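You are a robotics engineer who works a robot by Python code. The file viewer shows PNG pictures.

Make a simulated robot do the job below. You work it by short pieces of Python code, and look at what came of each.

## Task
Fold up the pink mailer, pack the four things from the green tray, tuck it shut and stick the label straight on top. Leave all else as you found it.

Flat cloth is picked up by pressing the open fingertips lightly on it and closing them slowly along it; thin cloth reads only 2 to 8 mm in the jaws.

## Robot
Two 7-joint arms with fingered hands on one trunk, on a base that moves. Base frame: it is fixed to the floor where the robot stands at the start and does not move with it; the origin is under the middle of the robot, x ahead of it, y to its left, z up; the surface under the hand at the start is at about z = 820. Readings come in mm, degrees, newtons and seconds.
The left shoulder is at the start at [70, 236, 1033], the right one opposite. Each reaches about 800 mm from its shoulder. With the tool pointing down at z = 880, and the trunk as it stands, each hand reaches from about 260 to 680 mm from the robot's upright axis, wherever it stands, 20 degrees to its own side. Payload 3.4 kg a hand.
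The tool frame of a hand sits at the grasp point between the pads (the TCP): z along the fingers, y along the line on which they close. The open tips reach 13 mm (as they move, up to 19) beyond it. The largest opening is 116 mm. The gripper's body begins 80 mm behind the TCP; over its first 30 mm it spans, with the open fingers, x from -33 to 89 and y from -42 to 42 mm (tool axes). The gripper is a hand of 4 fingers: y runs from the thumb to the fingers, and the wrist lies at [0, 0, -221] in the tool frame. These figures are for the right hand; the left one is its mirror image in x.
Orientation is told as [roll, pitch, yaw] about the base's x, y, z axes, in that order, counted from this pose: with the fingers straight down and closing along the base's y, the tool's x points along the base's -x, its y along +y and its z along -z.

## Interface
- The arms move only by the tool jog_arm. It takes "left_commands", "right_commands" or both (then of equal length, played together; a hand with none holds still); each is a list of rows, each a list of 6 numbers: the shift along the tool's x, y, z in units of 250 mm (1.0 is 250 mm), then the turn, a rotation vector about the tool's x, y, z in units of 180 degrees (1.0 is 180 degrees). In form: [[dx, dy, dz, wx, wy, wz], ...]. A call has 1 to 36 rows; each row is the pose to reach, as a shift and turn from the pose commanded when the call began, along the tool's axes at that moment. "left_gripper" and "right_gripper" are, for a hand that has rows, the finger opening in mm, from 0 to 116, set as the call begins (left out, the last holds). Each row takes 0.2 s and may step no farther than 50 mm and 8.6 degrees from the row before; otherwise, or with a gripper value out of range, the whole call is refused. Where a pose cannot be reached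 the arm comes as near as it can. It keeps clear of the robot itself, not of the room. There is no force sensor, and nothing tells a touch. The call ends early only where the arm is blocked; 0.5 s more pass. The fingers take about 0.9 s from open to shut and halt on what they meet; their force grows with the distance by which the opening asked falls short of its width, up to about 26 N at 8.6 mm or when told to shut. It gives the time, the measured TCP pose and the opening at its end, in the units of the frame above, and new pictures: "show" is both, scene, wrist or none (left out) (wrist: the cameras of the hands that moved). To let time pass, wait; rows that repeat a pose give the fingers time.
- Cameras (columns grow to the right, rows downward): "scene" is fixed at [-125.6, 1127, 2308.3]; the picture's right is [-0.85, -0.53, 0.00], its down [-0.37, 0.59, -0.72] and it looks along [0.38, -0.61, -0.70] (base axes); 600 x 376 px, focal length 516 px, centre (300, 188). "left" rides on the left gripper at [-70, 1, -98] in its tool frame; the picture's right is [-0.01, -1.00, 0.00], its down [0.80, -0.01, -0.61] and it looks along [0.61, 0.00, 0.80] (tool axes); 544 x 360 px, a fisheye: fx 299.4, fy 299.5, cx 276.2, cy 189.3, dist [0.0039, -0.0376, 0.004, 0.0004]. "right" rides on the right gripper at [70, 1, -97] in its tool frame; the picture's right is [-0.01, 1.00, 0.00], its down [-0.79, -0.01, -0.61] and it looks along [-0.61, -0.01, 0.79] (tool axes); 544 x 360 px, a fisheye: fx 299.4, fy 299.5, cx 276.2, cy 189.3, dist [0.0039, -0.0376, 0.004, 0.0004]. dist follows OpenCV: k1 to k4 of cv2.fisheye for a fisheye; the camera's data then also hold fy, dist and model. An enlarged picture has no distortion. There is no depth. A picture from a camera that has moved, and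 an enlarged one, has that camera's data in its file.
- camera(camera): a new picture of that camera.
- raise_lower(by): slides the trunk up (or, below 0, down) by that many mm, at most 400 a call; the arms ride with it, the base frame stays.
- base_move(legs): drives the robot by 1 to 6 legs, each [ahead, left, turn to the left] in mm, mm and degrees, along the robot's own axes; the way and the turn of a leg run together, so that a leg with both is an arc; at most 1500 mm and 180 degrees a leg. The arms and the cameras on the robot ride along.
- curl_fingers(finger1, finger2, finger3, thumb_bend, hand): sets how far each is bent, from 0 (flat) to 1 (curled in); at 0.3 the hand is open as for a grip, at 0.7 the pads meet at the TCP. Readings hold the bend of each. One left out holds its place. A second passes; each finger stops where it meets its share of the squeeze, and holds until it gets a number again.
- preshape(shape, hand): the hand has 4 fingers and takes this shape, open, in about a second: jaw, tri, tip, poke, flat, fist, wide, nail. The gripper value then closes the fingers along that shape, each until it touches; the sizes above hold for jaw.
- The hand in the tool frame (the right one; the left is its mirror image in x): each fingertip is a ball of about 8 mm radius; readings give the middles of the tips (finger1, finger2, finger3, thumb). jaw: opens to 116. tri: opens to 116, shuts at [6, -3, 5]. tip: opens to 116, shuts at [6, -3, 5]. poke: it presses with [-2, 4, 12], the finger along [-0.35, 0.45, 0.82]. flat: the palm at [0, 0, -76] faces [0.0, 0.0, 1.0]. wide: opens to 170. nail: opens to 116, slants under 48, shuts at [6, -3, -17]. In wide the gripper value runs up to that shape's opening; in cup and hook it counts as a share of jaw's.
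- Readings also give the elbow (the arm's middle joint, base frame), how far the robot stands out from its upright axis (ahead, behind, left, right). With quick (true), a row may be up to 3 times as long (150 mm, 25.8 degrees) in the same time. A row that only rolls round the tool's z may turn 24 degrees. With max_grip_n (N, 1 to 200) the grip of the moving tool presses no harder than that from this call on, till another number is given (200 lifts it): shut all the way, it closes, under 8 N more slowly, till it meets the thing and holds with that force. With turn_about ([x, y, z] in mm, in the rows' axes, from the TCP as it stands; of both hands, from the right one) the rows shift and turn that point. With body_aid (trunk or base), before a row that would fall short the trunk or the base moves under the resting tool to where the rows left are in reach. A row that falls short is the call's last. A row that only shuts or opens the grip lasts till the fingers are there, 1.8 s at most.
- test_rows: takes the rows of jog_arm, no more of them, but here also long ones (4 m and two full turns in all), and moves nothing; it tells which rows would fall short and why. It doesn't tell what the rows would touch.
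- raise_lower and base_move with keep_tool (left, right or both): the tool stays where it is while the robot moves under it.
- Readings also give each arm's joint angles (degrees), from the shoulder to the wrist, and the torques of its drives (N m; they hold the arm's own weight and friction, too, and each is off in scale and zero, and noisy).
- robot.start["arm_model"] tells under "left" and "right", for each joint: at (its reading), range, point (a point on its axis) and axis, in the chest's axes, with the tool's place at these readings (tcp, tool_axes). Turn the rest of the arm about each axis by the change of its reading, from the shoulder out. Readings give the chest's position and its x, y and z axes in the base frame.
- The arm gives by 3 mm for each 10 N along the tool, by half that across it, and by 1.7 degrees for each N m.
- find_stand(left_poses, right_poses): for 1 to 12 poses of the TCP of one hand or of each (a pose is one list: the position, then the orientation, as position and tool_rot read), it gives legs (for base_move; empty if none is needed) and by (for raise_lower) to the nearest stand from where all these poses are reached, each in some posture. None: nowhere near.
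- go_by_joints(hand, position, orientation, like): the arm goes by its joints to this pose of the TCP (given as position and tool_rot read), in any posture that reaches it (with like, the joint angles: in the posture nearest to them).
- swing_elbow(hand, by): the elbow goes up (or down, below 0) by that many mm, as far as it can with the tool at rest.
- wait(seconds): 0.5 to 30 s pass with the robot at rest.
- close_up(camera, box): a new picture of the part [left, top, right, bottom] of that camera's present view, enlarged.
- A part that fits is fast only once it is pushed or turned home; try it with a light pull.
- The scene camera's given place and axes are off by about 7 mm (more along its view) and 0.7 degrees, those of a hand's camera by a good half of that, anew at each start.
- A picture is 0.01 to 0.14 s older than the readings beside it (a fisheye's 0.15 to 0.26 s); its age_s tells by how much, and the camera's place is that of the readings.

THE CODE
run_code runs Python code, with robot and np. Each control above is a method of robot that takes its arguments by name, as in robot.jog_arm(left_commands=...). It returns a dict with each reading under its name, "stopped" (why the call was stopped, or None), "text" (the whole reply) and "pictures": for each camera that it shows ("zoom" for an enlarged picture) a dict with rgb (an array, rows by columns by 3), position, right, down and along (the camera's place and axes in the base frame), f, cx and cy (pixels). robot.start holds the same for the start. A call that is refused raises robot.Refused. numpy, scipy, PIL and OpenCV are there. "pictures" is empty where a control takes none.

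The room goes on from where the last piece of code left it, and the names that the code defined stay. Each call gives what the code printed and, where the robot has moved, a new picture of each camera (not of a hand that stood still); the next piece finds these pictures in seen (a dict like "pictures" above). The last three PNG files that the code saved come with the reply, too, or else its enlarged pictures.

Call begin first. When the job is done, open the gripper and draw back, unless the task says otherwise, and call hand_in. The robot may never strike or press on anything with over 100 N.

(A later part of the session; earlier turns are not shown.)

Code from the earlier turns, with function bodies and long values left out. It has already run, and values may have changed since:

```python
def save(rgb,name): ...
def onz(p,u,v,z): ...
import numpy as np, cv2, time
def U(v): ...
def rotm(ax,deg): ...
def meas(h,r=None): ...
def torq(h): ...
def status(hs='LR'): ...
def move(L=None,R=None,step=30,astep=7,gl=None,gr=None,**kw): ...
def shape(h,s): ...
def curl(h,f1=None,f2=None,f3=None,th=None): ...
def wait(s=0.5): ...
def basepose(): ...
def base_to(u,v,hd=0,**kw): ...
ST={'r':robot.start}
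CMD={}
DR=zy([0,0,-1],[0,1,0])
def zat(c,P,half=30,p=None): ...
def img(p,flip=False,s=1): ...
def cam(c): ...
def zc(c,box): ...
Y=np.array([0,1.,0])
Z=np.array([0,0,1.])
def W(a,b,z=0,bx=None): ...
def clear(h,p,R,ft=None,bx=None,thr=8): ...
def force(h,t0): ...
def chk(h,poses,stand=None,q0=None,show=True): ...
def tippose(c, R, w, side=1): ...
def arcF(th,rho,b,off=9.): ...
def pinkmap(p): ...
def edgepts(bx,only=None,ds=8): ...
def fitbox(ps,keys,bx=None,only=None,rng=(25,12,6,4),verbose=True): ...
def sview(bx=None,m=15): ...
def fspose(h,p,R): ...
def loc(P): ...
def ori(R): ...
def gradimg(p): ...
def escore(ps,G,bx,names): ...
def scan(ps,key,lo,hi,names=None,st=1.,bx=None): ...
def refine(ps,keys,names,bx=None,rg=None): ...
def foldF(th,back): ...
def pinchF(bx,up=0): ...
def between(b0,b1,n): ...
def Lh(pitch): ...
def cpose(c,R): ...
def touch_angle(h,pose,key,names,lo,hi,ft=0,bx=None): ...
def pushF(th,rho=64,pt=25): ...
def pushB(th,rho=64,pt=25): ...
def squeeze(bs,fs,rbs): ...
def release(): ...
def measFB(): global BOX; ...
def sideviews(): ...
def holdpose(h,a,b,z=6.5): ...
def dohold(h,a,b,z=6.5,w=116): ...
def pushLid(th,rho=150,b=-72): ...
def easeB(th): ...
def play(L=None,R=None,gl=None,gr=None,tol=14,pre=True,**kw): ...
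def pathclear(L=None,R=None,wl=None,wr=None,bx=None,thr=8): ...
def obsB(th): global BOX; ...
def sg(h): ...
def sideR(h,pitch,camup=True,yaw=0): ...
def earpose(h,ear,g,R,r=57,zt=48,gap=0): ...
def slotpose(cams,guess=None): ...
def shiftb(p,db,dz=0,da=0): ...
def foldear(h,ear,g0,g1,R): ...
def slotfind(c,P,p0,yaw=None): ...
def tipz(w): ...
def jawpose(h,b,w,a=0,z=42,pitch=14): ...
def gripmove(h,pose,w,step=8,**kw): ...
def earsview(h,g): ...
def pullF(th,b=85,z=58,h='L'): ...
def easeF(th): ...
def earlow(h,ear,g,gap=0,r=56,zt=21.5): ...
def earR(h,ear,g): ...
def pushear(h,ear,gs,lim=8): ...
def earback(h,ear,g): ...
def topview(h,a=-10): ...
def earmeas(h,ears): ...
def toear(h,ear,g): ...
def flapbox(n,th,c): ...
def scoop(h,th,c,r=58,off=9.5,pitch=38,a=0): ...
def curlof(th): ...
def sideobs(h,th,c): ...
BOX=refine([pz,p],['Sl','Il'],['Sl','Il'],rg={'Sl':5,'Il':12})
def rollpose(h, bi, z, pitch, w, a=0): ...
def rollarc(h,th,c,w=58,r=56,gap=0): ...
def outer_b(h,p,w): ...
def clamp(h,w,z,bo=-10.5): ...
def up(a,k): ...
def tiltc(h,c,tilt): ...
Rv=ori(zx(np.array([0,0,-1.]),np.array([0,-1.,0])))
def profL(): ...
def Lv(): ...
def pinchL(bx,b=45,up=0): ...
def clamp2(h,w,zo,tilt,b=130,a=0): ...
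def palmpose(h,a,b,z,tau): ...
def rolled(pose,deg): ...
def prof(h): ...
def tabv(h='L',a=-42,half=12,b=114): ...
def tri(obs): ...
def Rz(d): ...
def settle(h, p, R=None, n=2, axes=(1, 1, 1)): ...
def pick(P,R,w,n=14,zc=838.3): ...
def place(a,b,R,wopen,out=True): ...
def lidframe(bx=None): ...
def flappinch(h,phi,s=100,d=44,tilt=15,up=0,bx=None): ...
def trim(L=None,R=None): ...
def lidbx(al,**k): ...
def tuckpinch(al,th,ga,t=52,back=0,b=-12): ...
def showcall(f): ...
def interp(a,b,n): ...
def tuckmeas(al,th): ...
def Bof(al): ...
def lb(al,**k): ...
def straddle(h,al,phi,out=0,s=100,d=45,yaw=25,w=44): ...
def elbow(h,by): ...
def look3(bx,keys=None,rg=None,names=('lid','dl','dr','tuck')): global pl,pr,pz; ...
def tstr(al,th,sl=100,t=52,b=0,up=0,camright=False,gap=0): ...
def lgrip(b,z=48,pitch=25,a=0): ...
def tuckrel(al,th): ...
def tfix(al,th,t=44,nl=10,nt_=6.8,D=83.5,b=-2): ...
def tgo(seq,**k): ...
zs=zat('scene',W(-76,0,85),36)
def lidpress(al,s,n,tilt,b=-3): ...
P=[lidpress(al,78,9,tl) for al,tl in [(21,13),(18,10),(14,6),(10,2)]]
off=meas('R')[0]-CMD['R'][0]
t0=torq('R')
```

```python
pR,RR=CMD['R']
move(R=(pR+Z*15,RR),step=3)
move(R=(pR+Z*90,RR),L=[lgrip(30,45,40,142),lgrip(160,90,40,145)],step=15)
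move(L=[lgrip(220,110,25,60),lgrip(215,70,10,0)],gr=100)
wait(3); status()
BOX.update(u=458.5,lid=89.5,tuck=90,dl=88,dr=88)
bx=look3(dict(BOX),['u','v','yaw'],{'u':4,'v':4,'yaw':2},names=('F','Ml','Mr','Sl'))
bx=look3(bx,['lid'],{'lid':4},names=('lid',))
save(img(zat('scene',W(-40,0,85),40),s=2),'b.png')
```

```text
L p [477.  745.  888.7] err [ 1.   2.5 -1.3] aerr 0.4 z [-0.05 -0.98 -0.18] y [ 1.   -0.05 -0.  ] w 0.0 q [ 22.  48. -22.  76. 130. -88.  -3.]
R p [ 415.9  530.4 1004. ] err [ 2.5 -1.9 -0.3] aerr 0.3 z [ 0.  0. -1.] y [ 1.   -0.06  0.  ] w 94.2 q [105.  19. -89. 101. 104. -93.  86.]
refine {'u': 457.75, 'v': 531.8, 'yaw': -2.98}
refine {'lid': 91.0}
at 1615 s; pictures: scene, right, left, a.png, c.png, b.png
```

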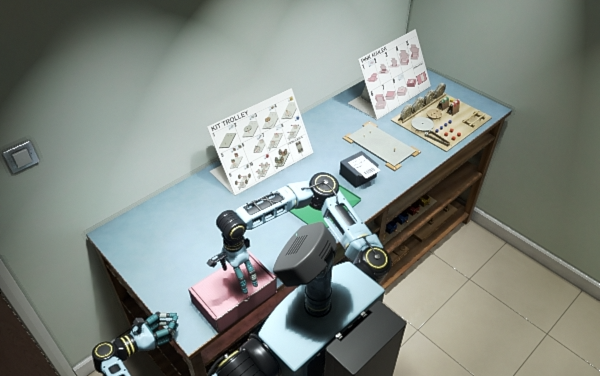

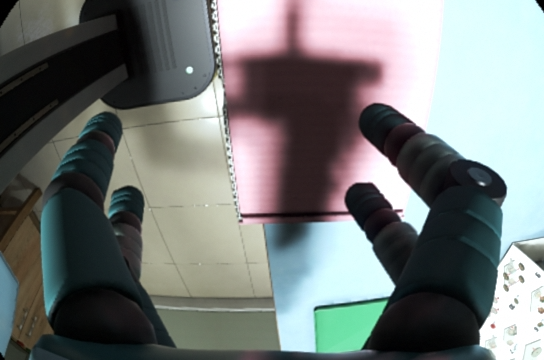

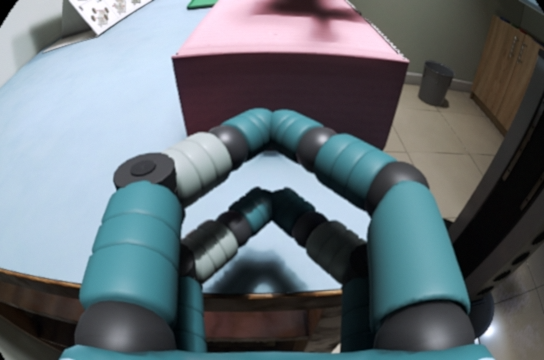

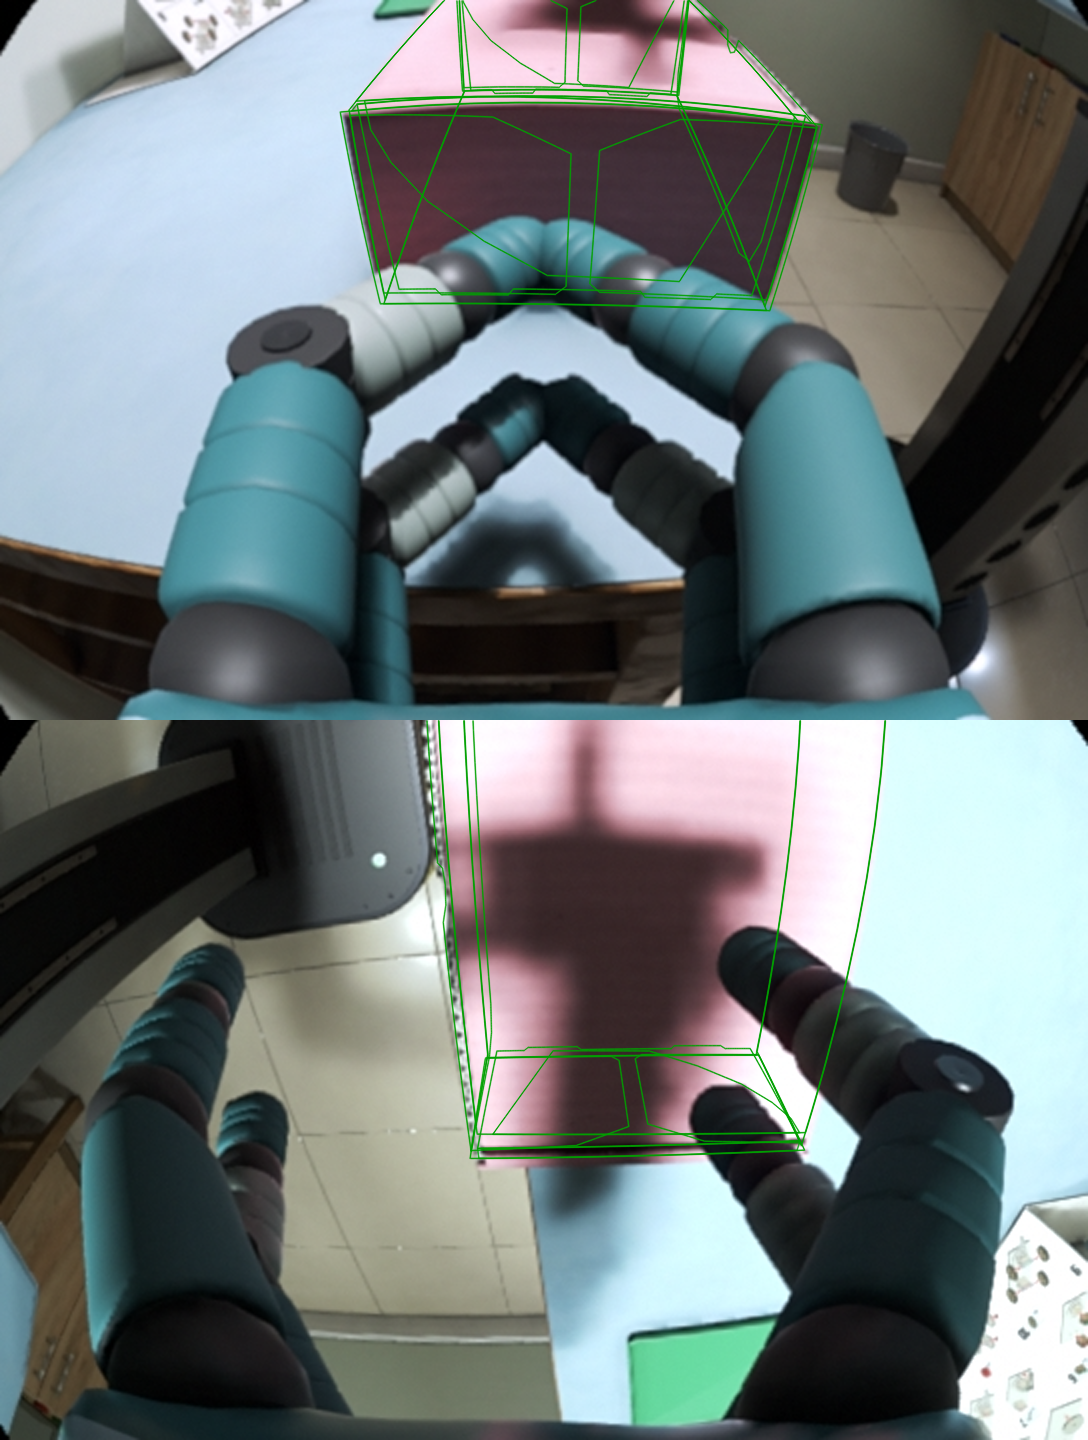

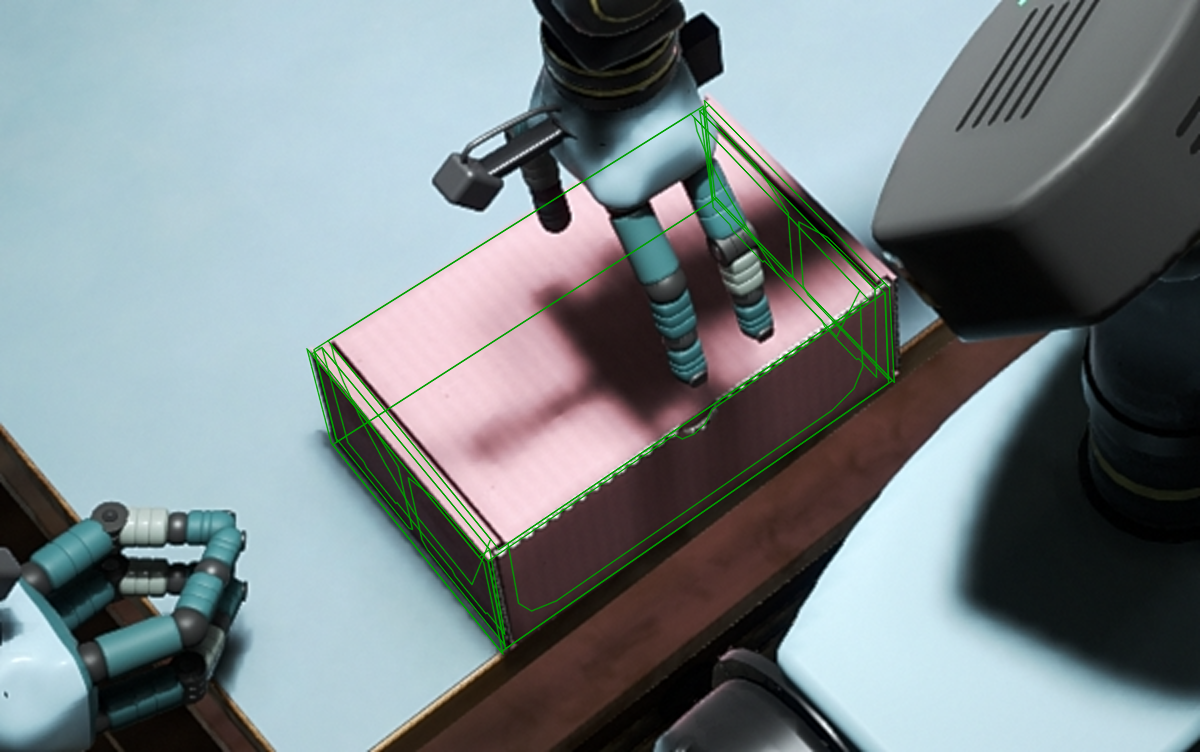

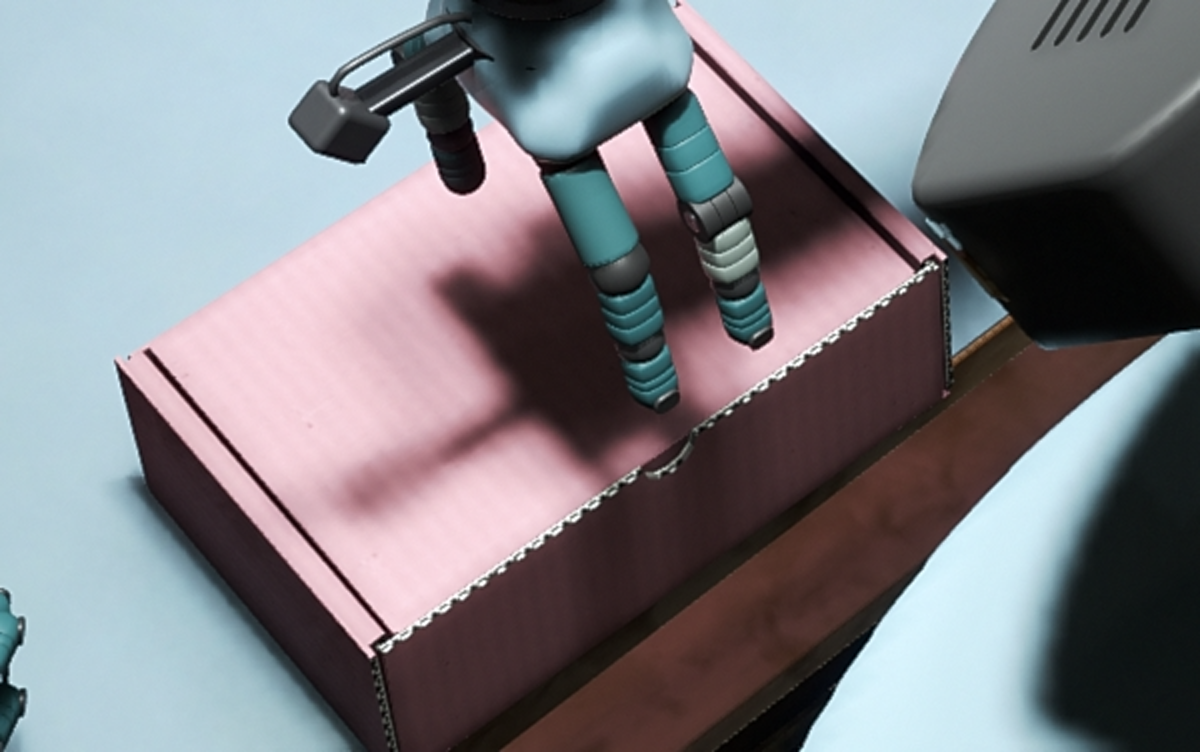

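```python
BOX.update(u=457.8,v=527.5,yaw=-3.0,lid=90.5)
shape('R','jaw')
Rp=rotm(Y,-10)@DR
print(Rp[:,2].round(2))
def pushpose(uface,z=862,v=527): # far fingertips' surface at u=uface
    return np.array([uface-8,v,z])-Rp@np.array([-19,0,5.]),Rp
A0=pushpose(360,1000); A1=pushpose(360); A2=pushpose(428)
print([ (A[0].round(),clear('R',A[0],A[1],100,thr=12)) for A in (A0,A1)])
chk('R',interp(CMD['R'],A0,3)+[A1,A2])
move(L=lgrip(260,140,25,0))
move(R=[A0,A1],gr=100)
trim(R=A1)
move(R=[pushpose(372)],step=6)
move(R=A2,step=4); wait(0.5); status('R')
move(R=[pushpose(410),pushpose(400,1000)],step=15)
BOX.update(u=505,yaw=0)
wait(0.5)
bx=look3(dict(BOX),['u','v','yaw'],{'u':6,'v':6,'yaw':2},names=('F','Ml','Mr','lid'))
```

```text
[ 0.17  0.   -0.98]
[(array([ 332.,  527., 1002.]), []), (array([332., 527., 864.]), [])]
R [ 386.  531. 1003.] e 0 0 q [112.  18. -94. 108. 108. -88.  61.] mar 27 d 387 wrist/chest [353.   8.  92.] elb [ 340.  235. 1233.]
R [ 359.  529. 1003.] e 0 0 q [115.  19. -94. 116. 106. -86.  37.] mar 28 d 356 wrist/chest [312.   6.  89.] elb [ 335.  232. 1243.]
R [ 332.  527. 1002.] e 0 0 q [116.  20. -92. 124. 104. -84.  13.] mar 20 d 323 wrist/chest [273.  -3.  87.] elb [ 330.  226. 1249.]
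R [332. 527. 864.] e 0 0 q [  96.   17. -104.  126.   77.  -80.   20.] mar 18 d 316 wrist/chest [273.  -3. -51.] elb [ 358.  238. 1153.]
R [400. 527. 864.] e 0 0 q [  92.   20. -101.  114.   77.  -81.    6.] mar 30 d 364 wrist/chest [341.  -3. -51.] elb [ 357.  227. 1135.]
trim [('R', array([ 0.8,  1.8, -0.7]))]
R p [397.8 526.8 862.8] err [-2.6 -0.2 -0.8] aerr 0.3 z [ 0.17  0.   -0.99] y [0. 1. 0.] w 101.1 q [  92.   20. -101.  115.   77.  -80.    7.]
refine {'u': 501.62, 'v': 528.62, 'yaw': -0.5}
at 1630 s; pictures: scene, right, left, a.png, c.png
```

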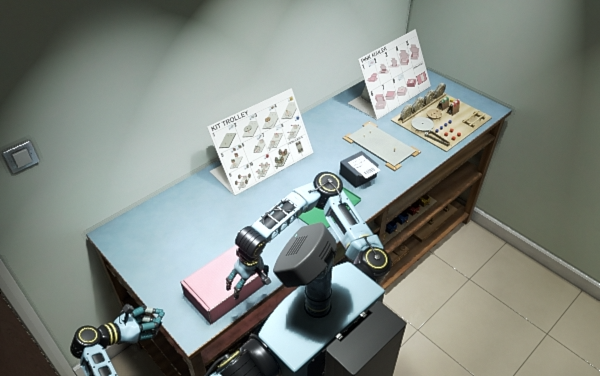

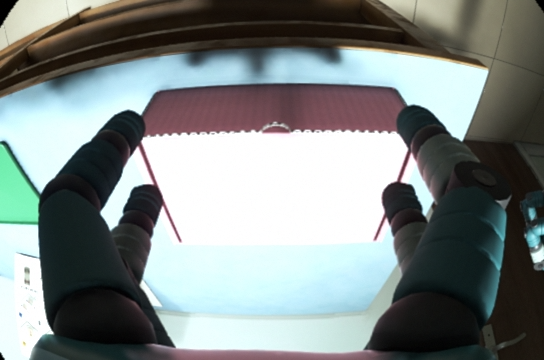

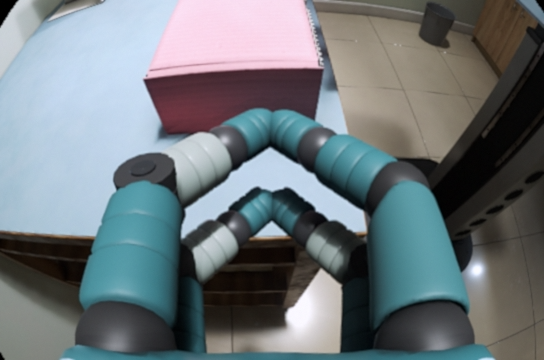

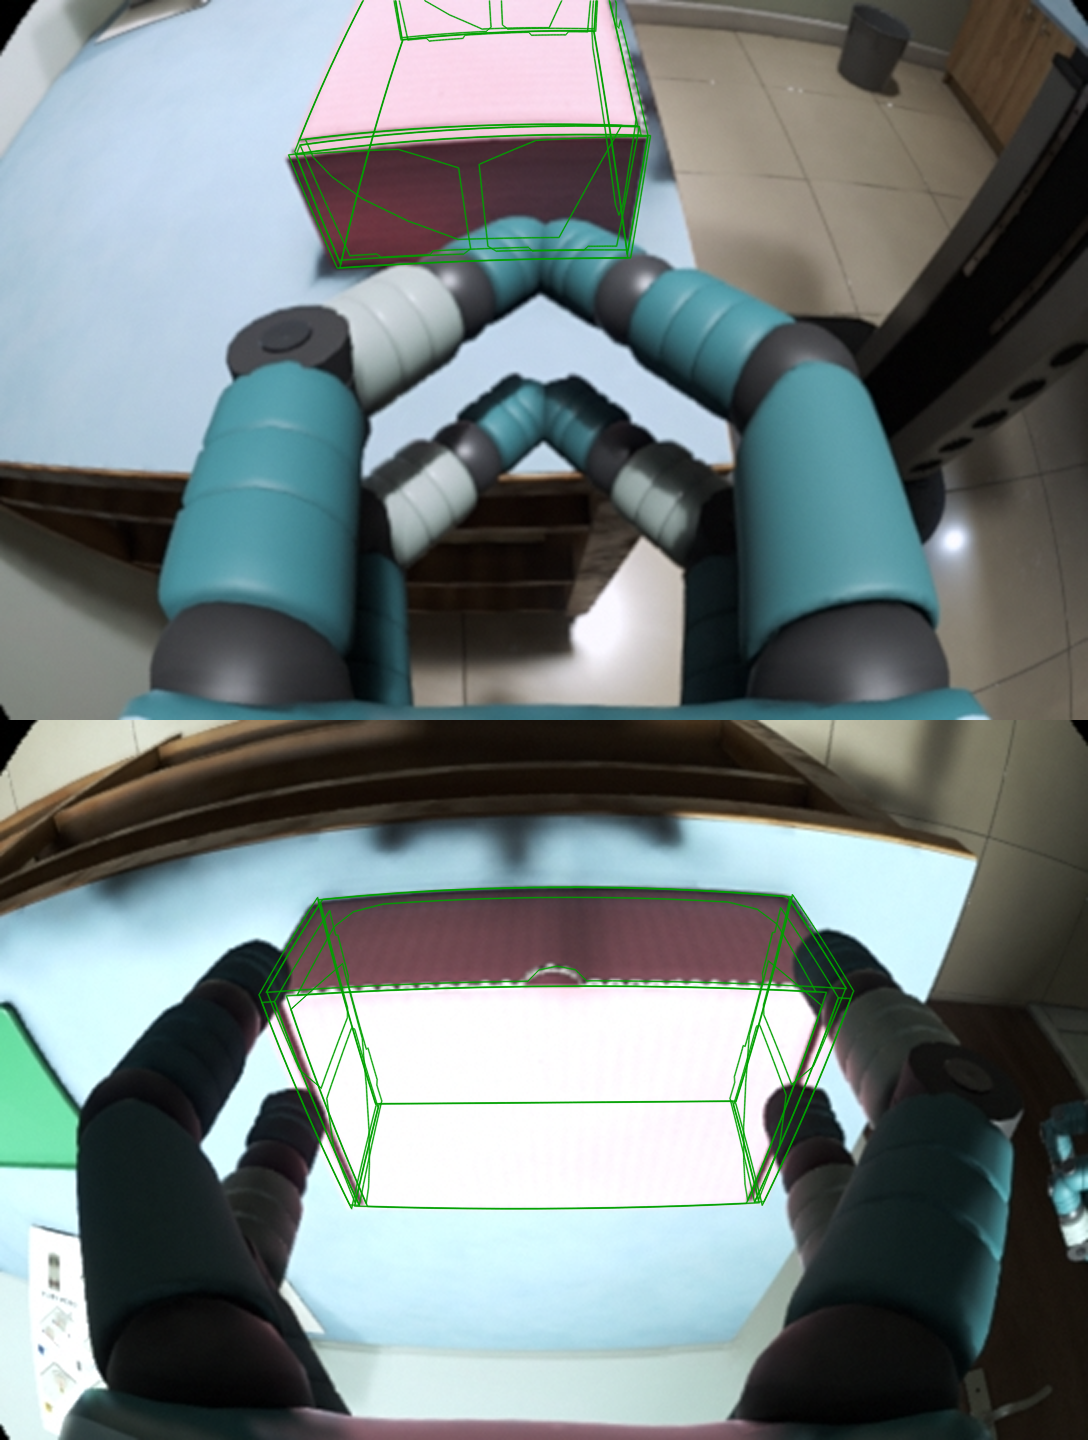

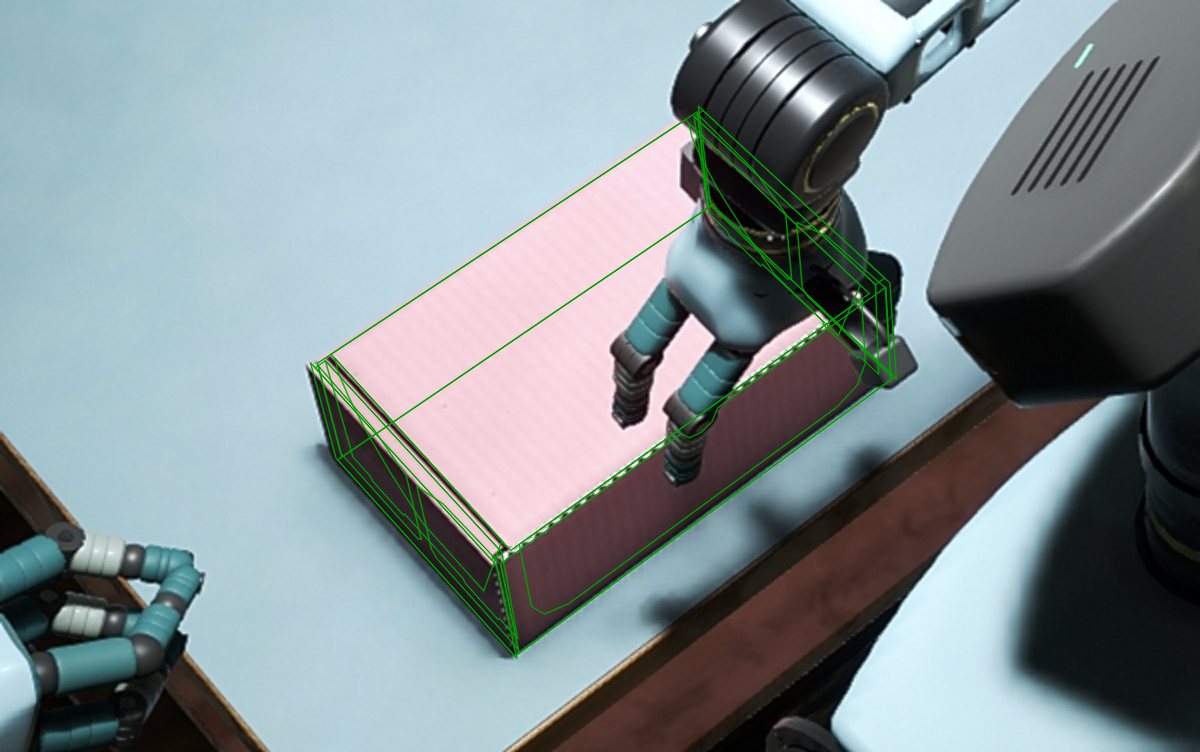

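```python
BOX.update(u=502,v=528.2,yaw=-0.4)
move(L=[lgrip(250,230,40,-40),(np.array([400,780,1060.]),Rv if False else lgrip(0,0,50)[1])],R=(np.array([380,400,1060.]),Rp))
status()
zl=zat('scene',[540,-250,860],20); save(img(zl,s=2),'a.png')
zk=zc('scene',[385,55,445,93]); save(img(zk,s=2),'b.png')
```

```text
L p [ 399.1  778.5 1061.2] err [-0.9 -1.5  1.2] aerr 0.3 z [-0.   -0.64 -0.77] y [ 1. -0. -0.] w 0.0 q [ 38.  79. -15. 115. 126. -92.  38.]
R p [ 381.4  396.1 1058.6] err [ 1.4 -3.9 -1.4] aerr 0.3 z [ 0.17  0.   -0.99] y [0. 1. 0.] w 101.1 q [ 107.   48.  -77.  127.  105. -101.   -9.]
at 1633 s; pictures: scene, right, left, a.png, b.png
```

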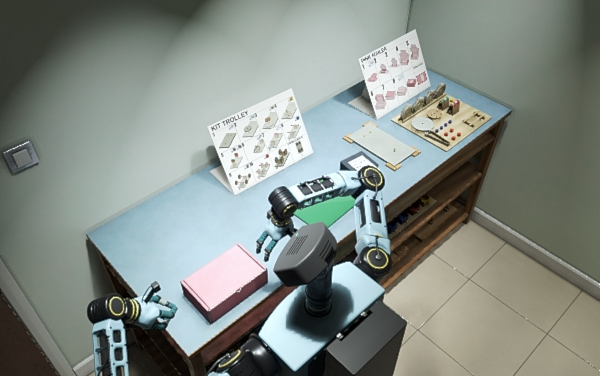

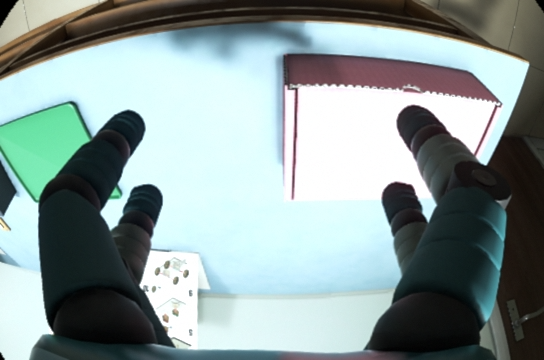

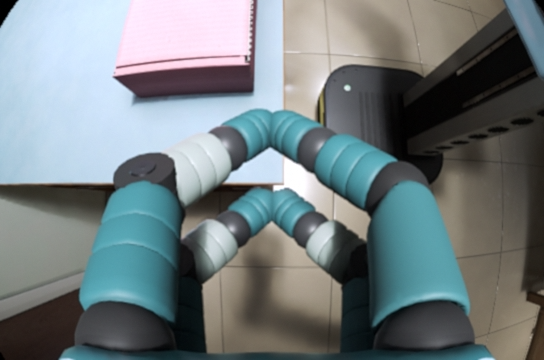

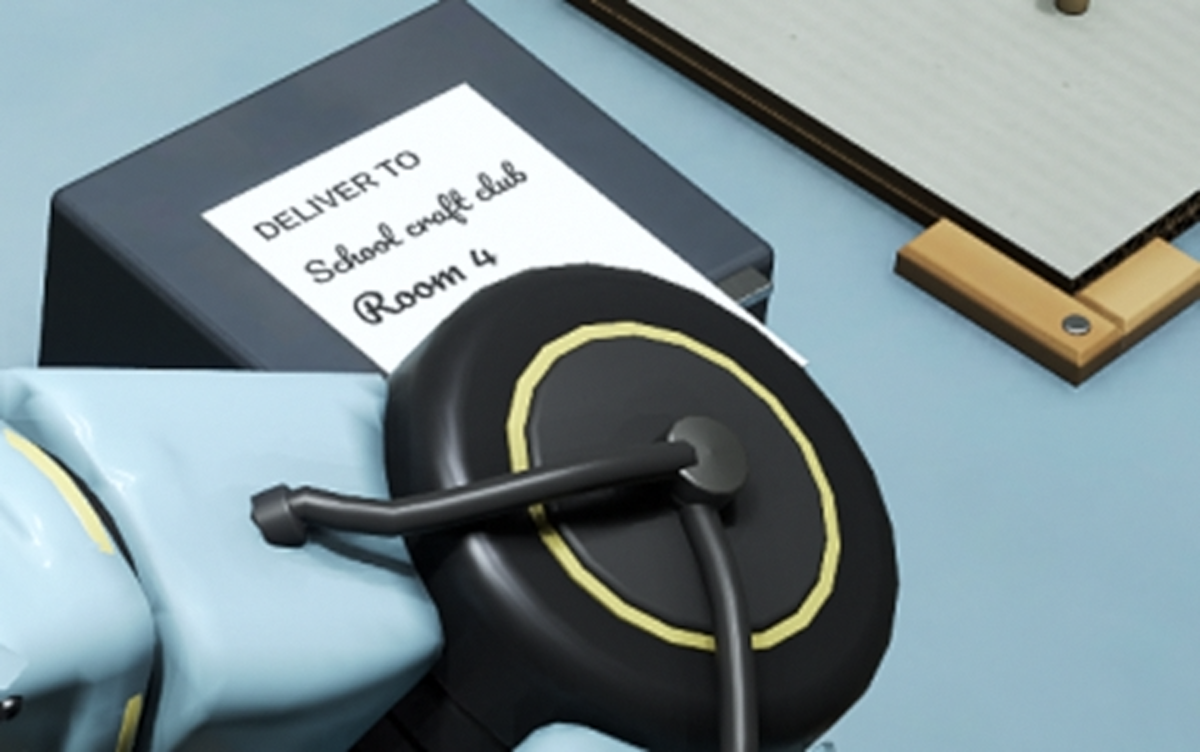

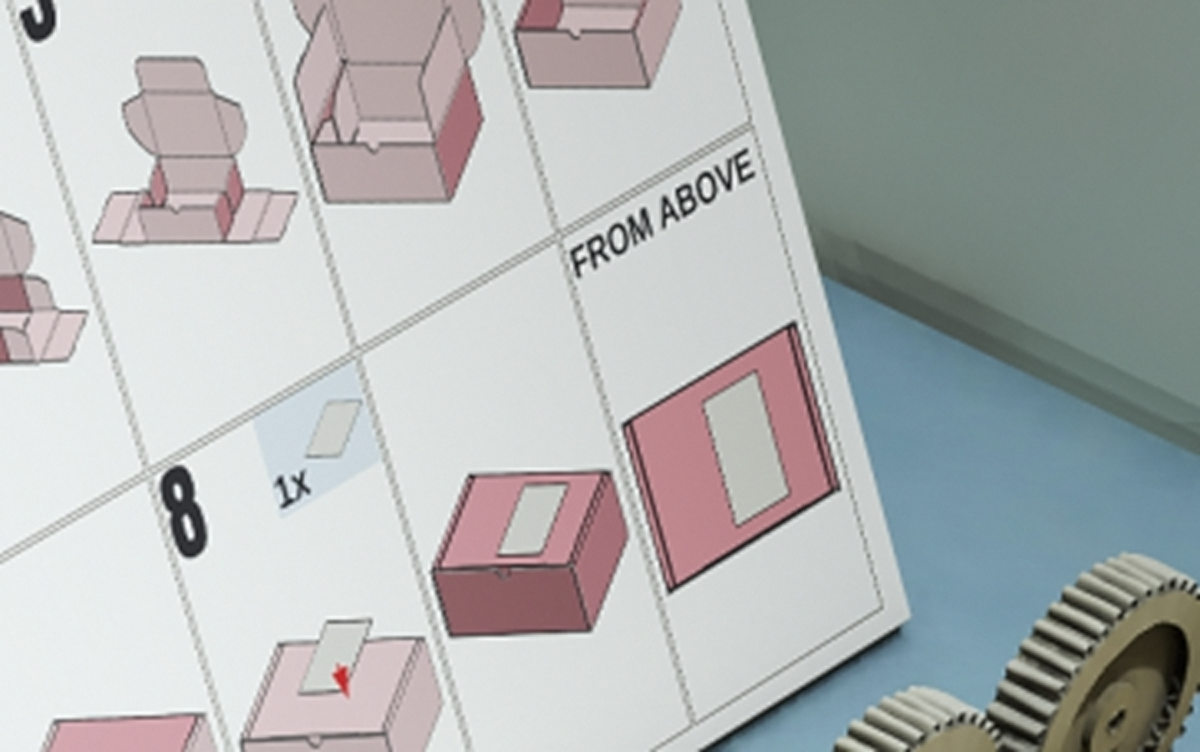

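```python
import cv2
zk2=zc('scene',[410,68,434,87]); im=zk2['rgb']; print(im.shape)
save(img(zk2,s=2),'a.png')
src=np.float32([[624,424],[796,322],[840,489],[669,592]])/2
dst=np.float32([[0,0],[243,0],[243,156],[0,156]])*4+60
Hm=cv2.getPerspectiveTransform(src,dst); wv=cv2.warpPerspective(zk['rgb'],Hm,(243*4+120,156*4+120),flags=cv2.INTER_CUBIC)
save(wv,'b.png')
lab=cv2.perspectiveTransform(np.float32([[[702,402],[757,371],[790,495],[736,527]]])/2,Hm)[0]
print(((lab-60)/4-[121.5,78]).round(1))
```

```text
(376, 600, 3)
[[-19.7 -58.6]
 [ 57.7 -57.2]
 [ 57.9  58.5]
 [-18.7  58.2]]
at 1633 s; pictures: a.png, b.png
```

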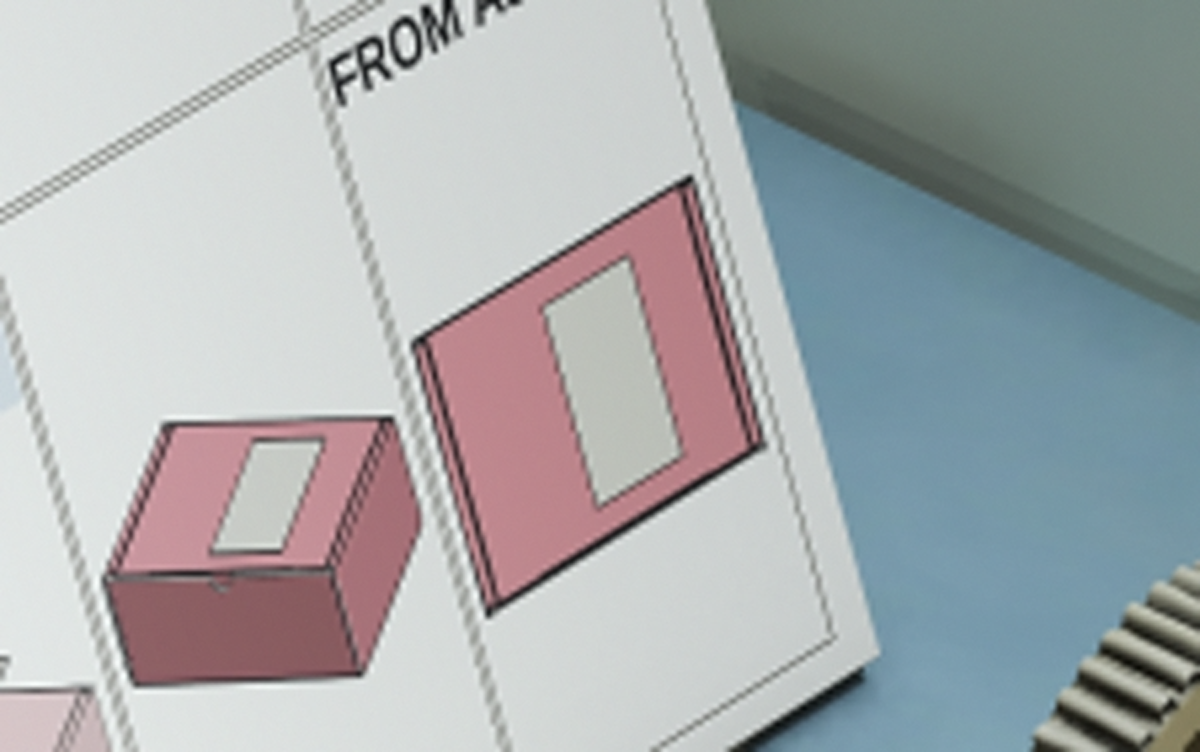

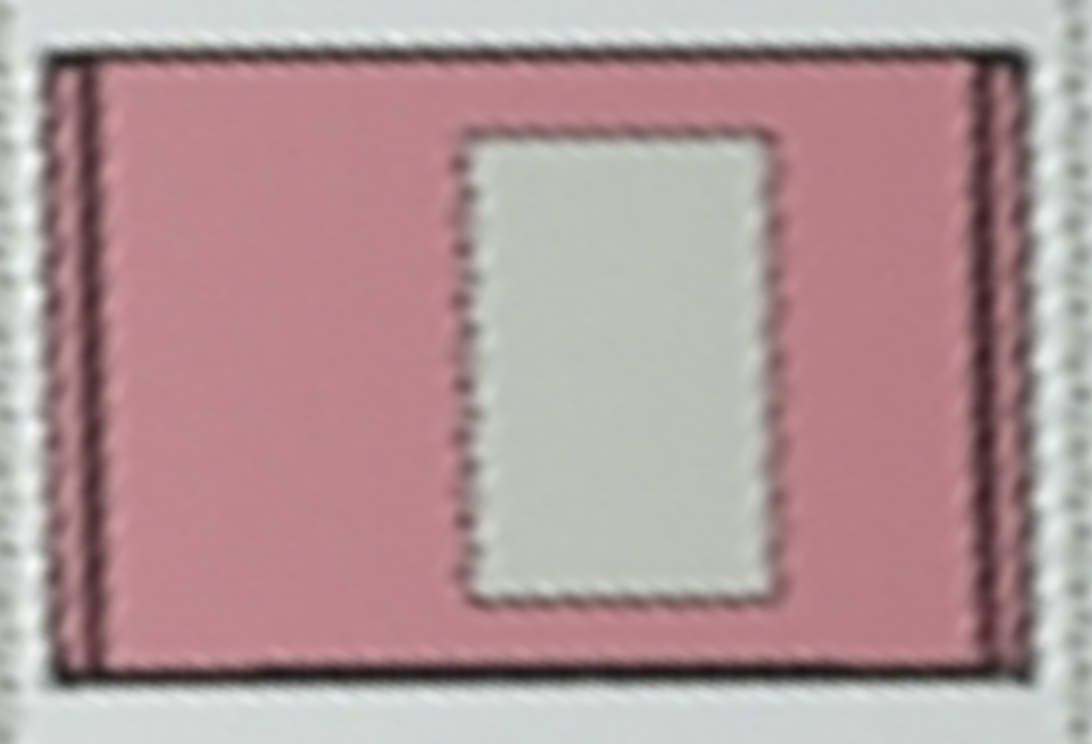

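```python
base_to(-30,-20,0)
print(basepose())
V1=(np.array([470,-255,1030.]),DR)
move(R=V1,gr=116); trim(R=V1)
p1=cam('right')
save(img(p1,s=2),'a.png')
zl=zat('scene',[540,-250,880],20); save(img(zl,s=2),'b.png')
```

```text
(np.float64(-26.571449686025023), np.float64(-5.561300350011735), np.float64(0.5999999999999996))
trim [('R', array([-0.3,  0.1,  0.3]))]
at 1640 s; pictures: scene, right, left, a.png, b.png
```

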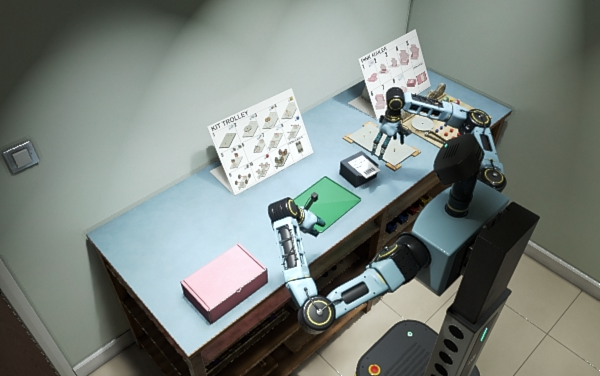

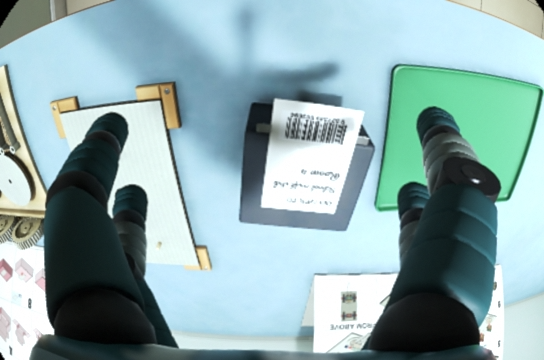

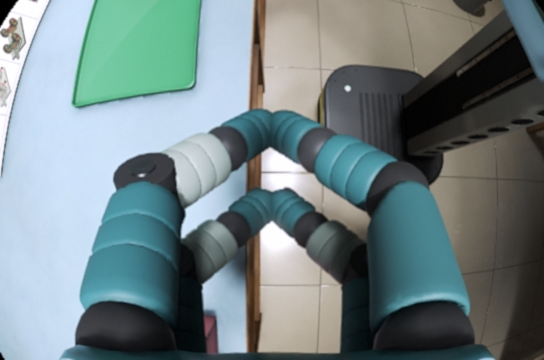

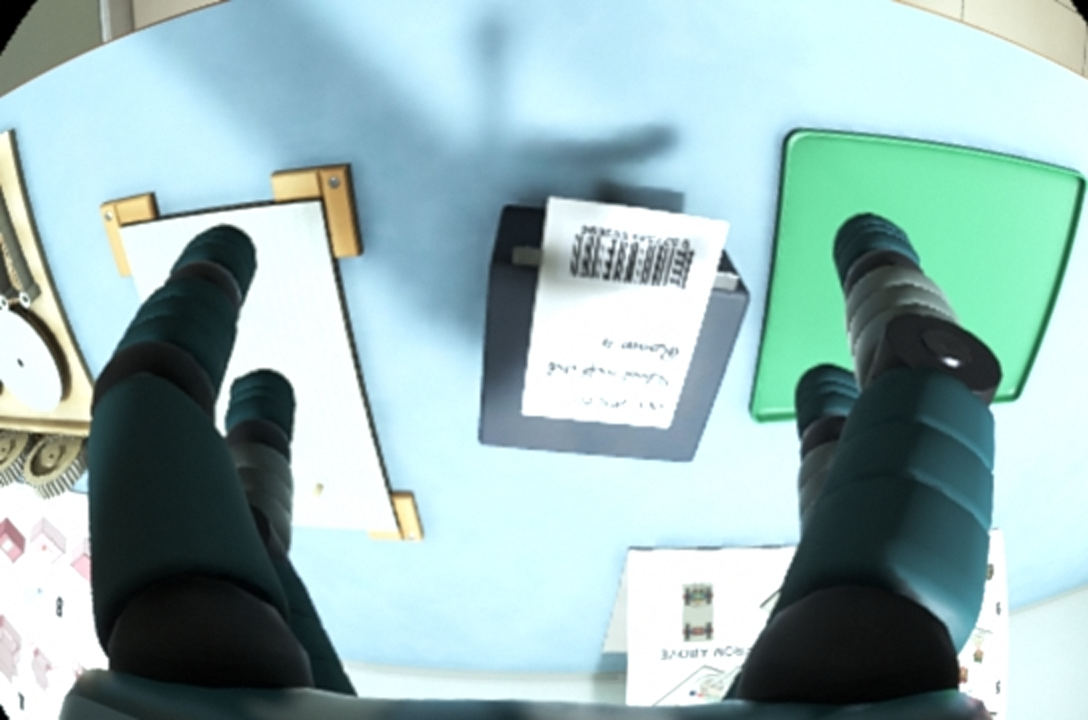

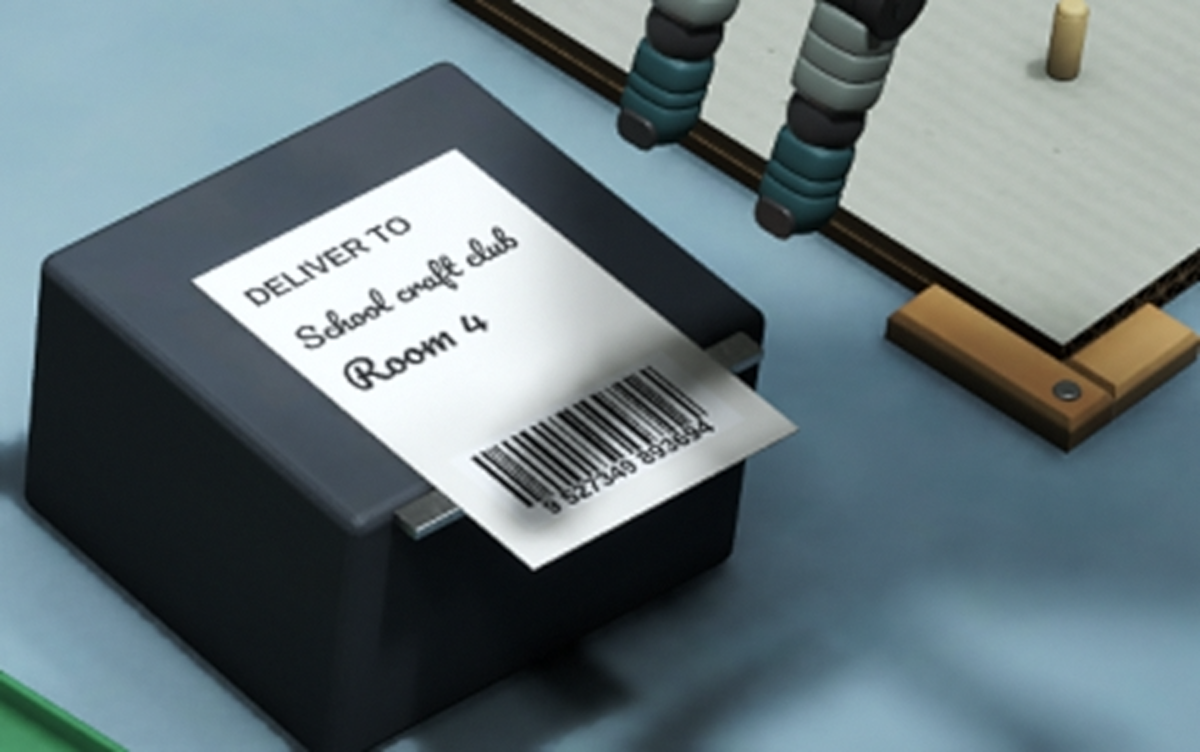

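```python
z1=zc('right',[215,85,425,224]); save(img(z1,s=2),'a.png')
cs={'NR':((549,197),(799,430)),'NL':((729,222),(535,571)),'FL':((669,428),(191,279)),'FR':((522,415),(456,149))}
for k,(a_,b_) in cs.items(): print(k,tri([(p1,a_,2),(zl,b_,2)]))
V2=(np.array([400,-250,985.]),rotm(Y,-25)@DR)
chk('R',[V2])
move(R=V2); trim(R=V2)
p2=cam('right'); z2=zat('right',[545,-230,885],75,p2); save(img(z2,s=2),'b.png')
```

```text
NR (array([ 487.68308302, -254.88088935,  894.9612303 ]), np.float64(0.961687397268021))
NL (array([ 497.23845783, -179.50317067,  894.71061652]), np.float64(0.8931994344983235))
FL (array([ 611.34974181, -194.35564626,  894.83061054]), np.float64(1.0095488013816225))
FR (array([ 601.36766051, -270.25107182,  894.63969405]), np.float64(0.6964450412808294))
R [ 400. -250.  985.] e 0 0 q [ 92.  77. -80. 137.  77. -85. -30.] mar 7 d 267 wrist/chest [ 329. -251.   54.] elb [ 136. -499. 1140.]
trim [('R', array([-0.2, -0.6, -0.5]))]
at 1642 s; pictures: scene, right, a.png, b.png
```

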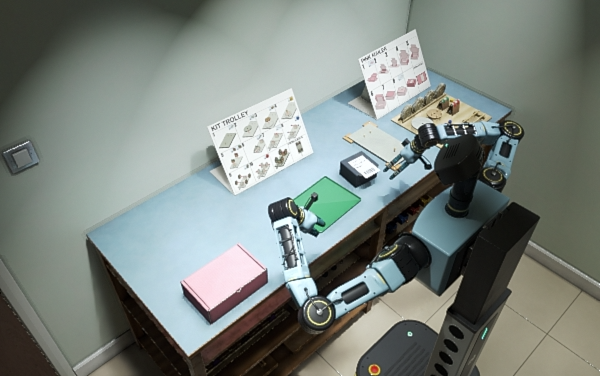

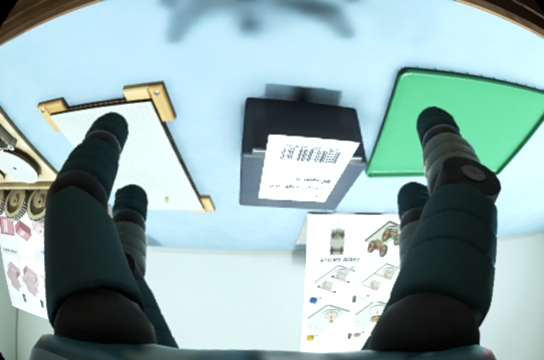

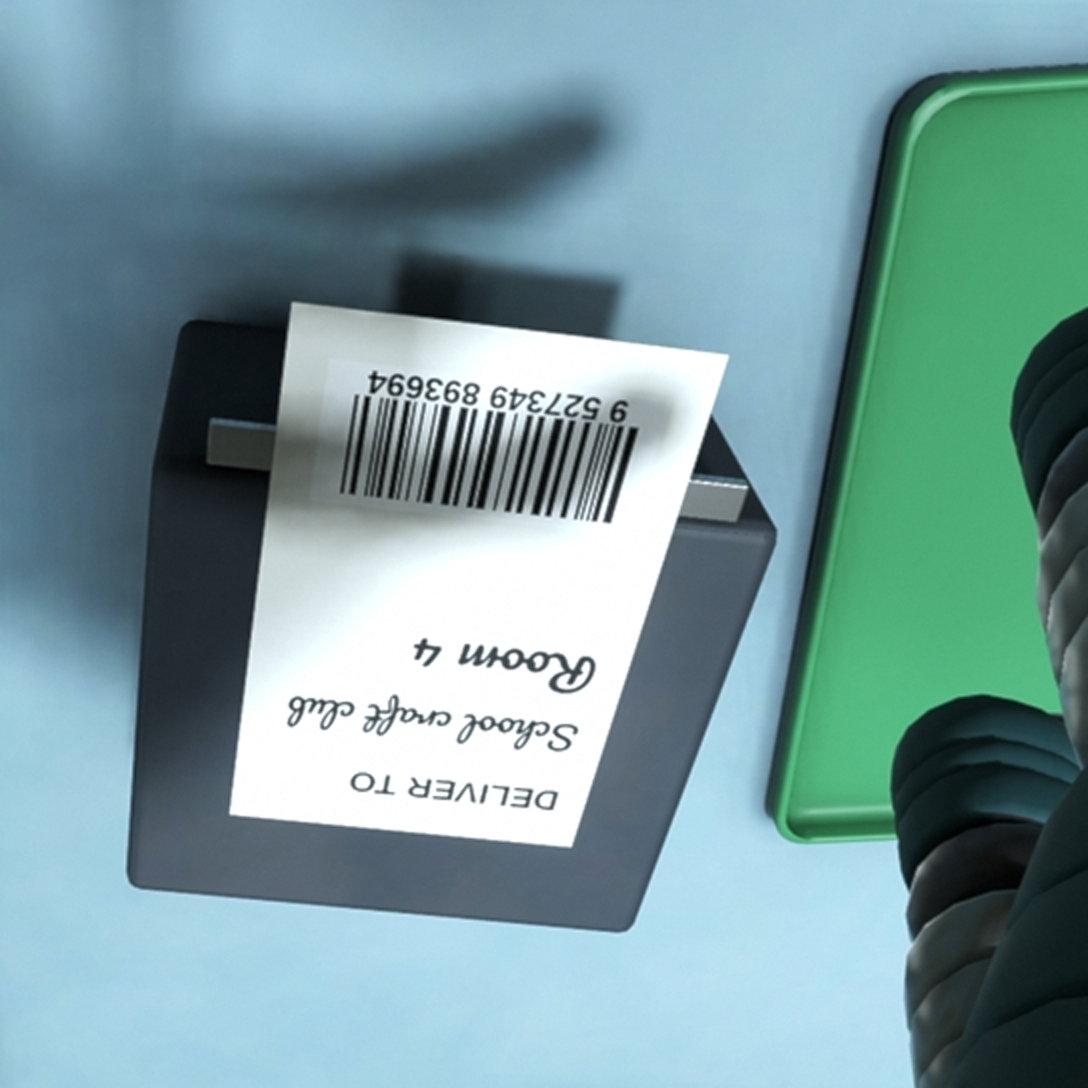

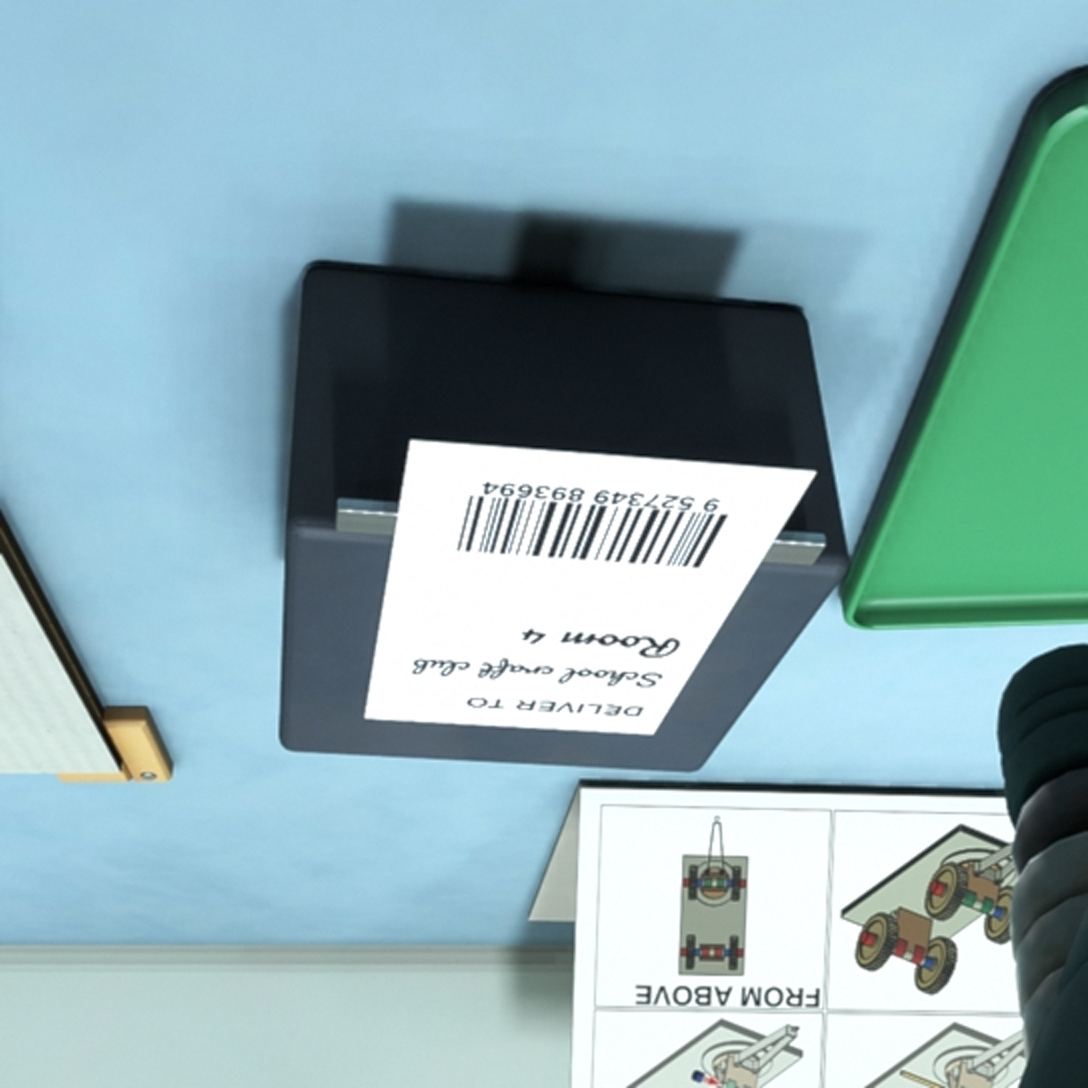

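```python
c3={'NR':((292,302),(410,439),(799,430)),'NL':((729,354),(817,470),(535,571)),'FL':((572,847),(655,734),(191,279)),'FR':((230,815),(365,718),(456,149)),
    'barR':((209,421),(338,501),(762,352)),'barL':((747,481),(825,536),(417,534))}
LB={}
for k,(a_,b_,c_) in c3.items():
    LB[k],e=tri([(z1,a_,2),(z2,b_,2),(zl,c_,2)]); print(k,LB[k].round(1),round(e,1),tri([(z1,a_,2),(z2,b_,2)])[0].round(1))
NC=(LB['NR']+LB['NL'])/2; FC=(LB['FR']+LB['FL'])/2; el=U((FC-NC)*[1,1,0]); ew=np.cross(Z,el)
print(NC,np.linalg.norm(FC-NC),np.linalg.norm(LB['NR']-LB['NL']),np.degrees(np.arctan2(el[1],el[0])),np.degrees(np.arctan2(*(-(LB['NL']-LB['NR'])[0],(LB['NL']-LB['NR'])[1]))))
for k in ('barR','barL'): print(k,(LB[k]-NC)@el,(LB[k]-NC)@ew,LB[k][2])
for nm,px in {'botR':(310,262),'botL':(803,307)}.items():
    q=onz(z2,px[0]/2,px[1]/2,820); print(nm,(q-NC)@el,(q-NC)@ew)
```

```text
NR [ 487.6 -254.2  895.8] 0.8 [ 486.6 -254.3  896.8]
NL [ 497.3 -179.1  895.5] 0.8 [ 496.2 -179.6  896.7]
FL [ 610.6 -193.6  895.8] 1.3 [ 607.8 -194.1  897.3]
FR [ 600.3 -269.   896.1] 1.0 [ 598.  -268.9  897.3]
barR [ 510.2 -269.2  893.6] 1.2 [ 508.8 -269.2  894.2]
barL [ 522.9 -170.8  893.3] 1.1 [ 521.3 -171.3  894.3]
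[ 492.44567063 -216.6516574   895.68838268] 113.95362074140039 75.8021164503063 -7.386444111778041 -7.351842148962571
barR 24.40804219789217 -49.87034091223176 893.5513163682416
barL 24.33186706377781 49.42833125925629 893.2935890740065
botR 34.87283925434977 -57.76418909776628
botL 34.80801700017034 59.19597588636153
at 1642 s; pictures: none, as the robot has not moved
```

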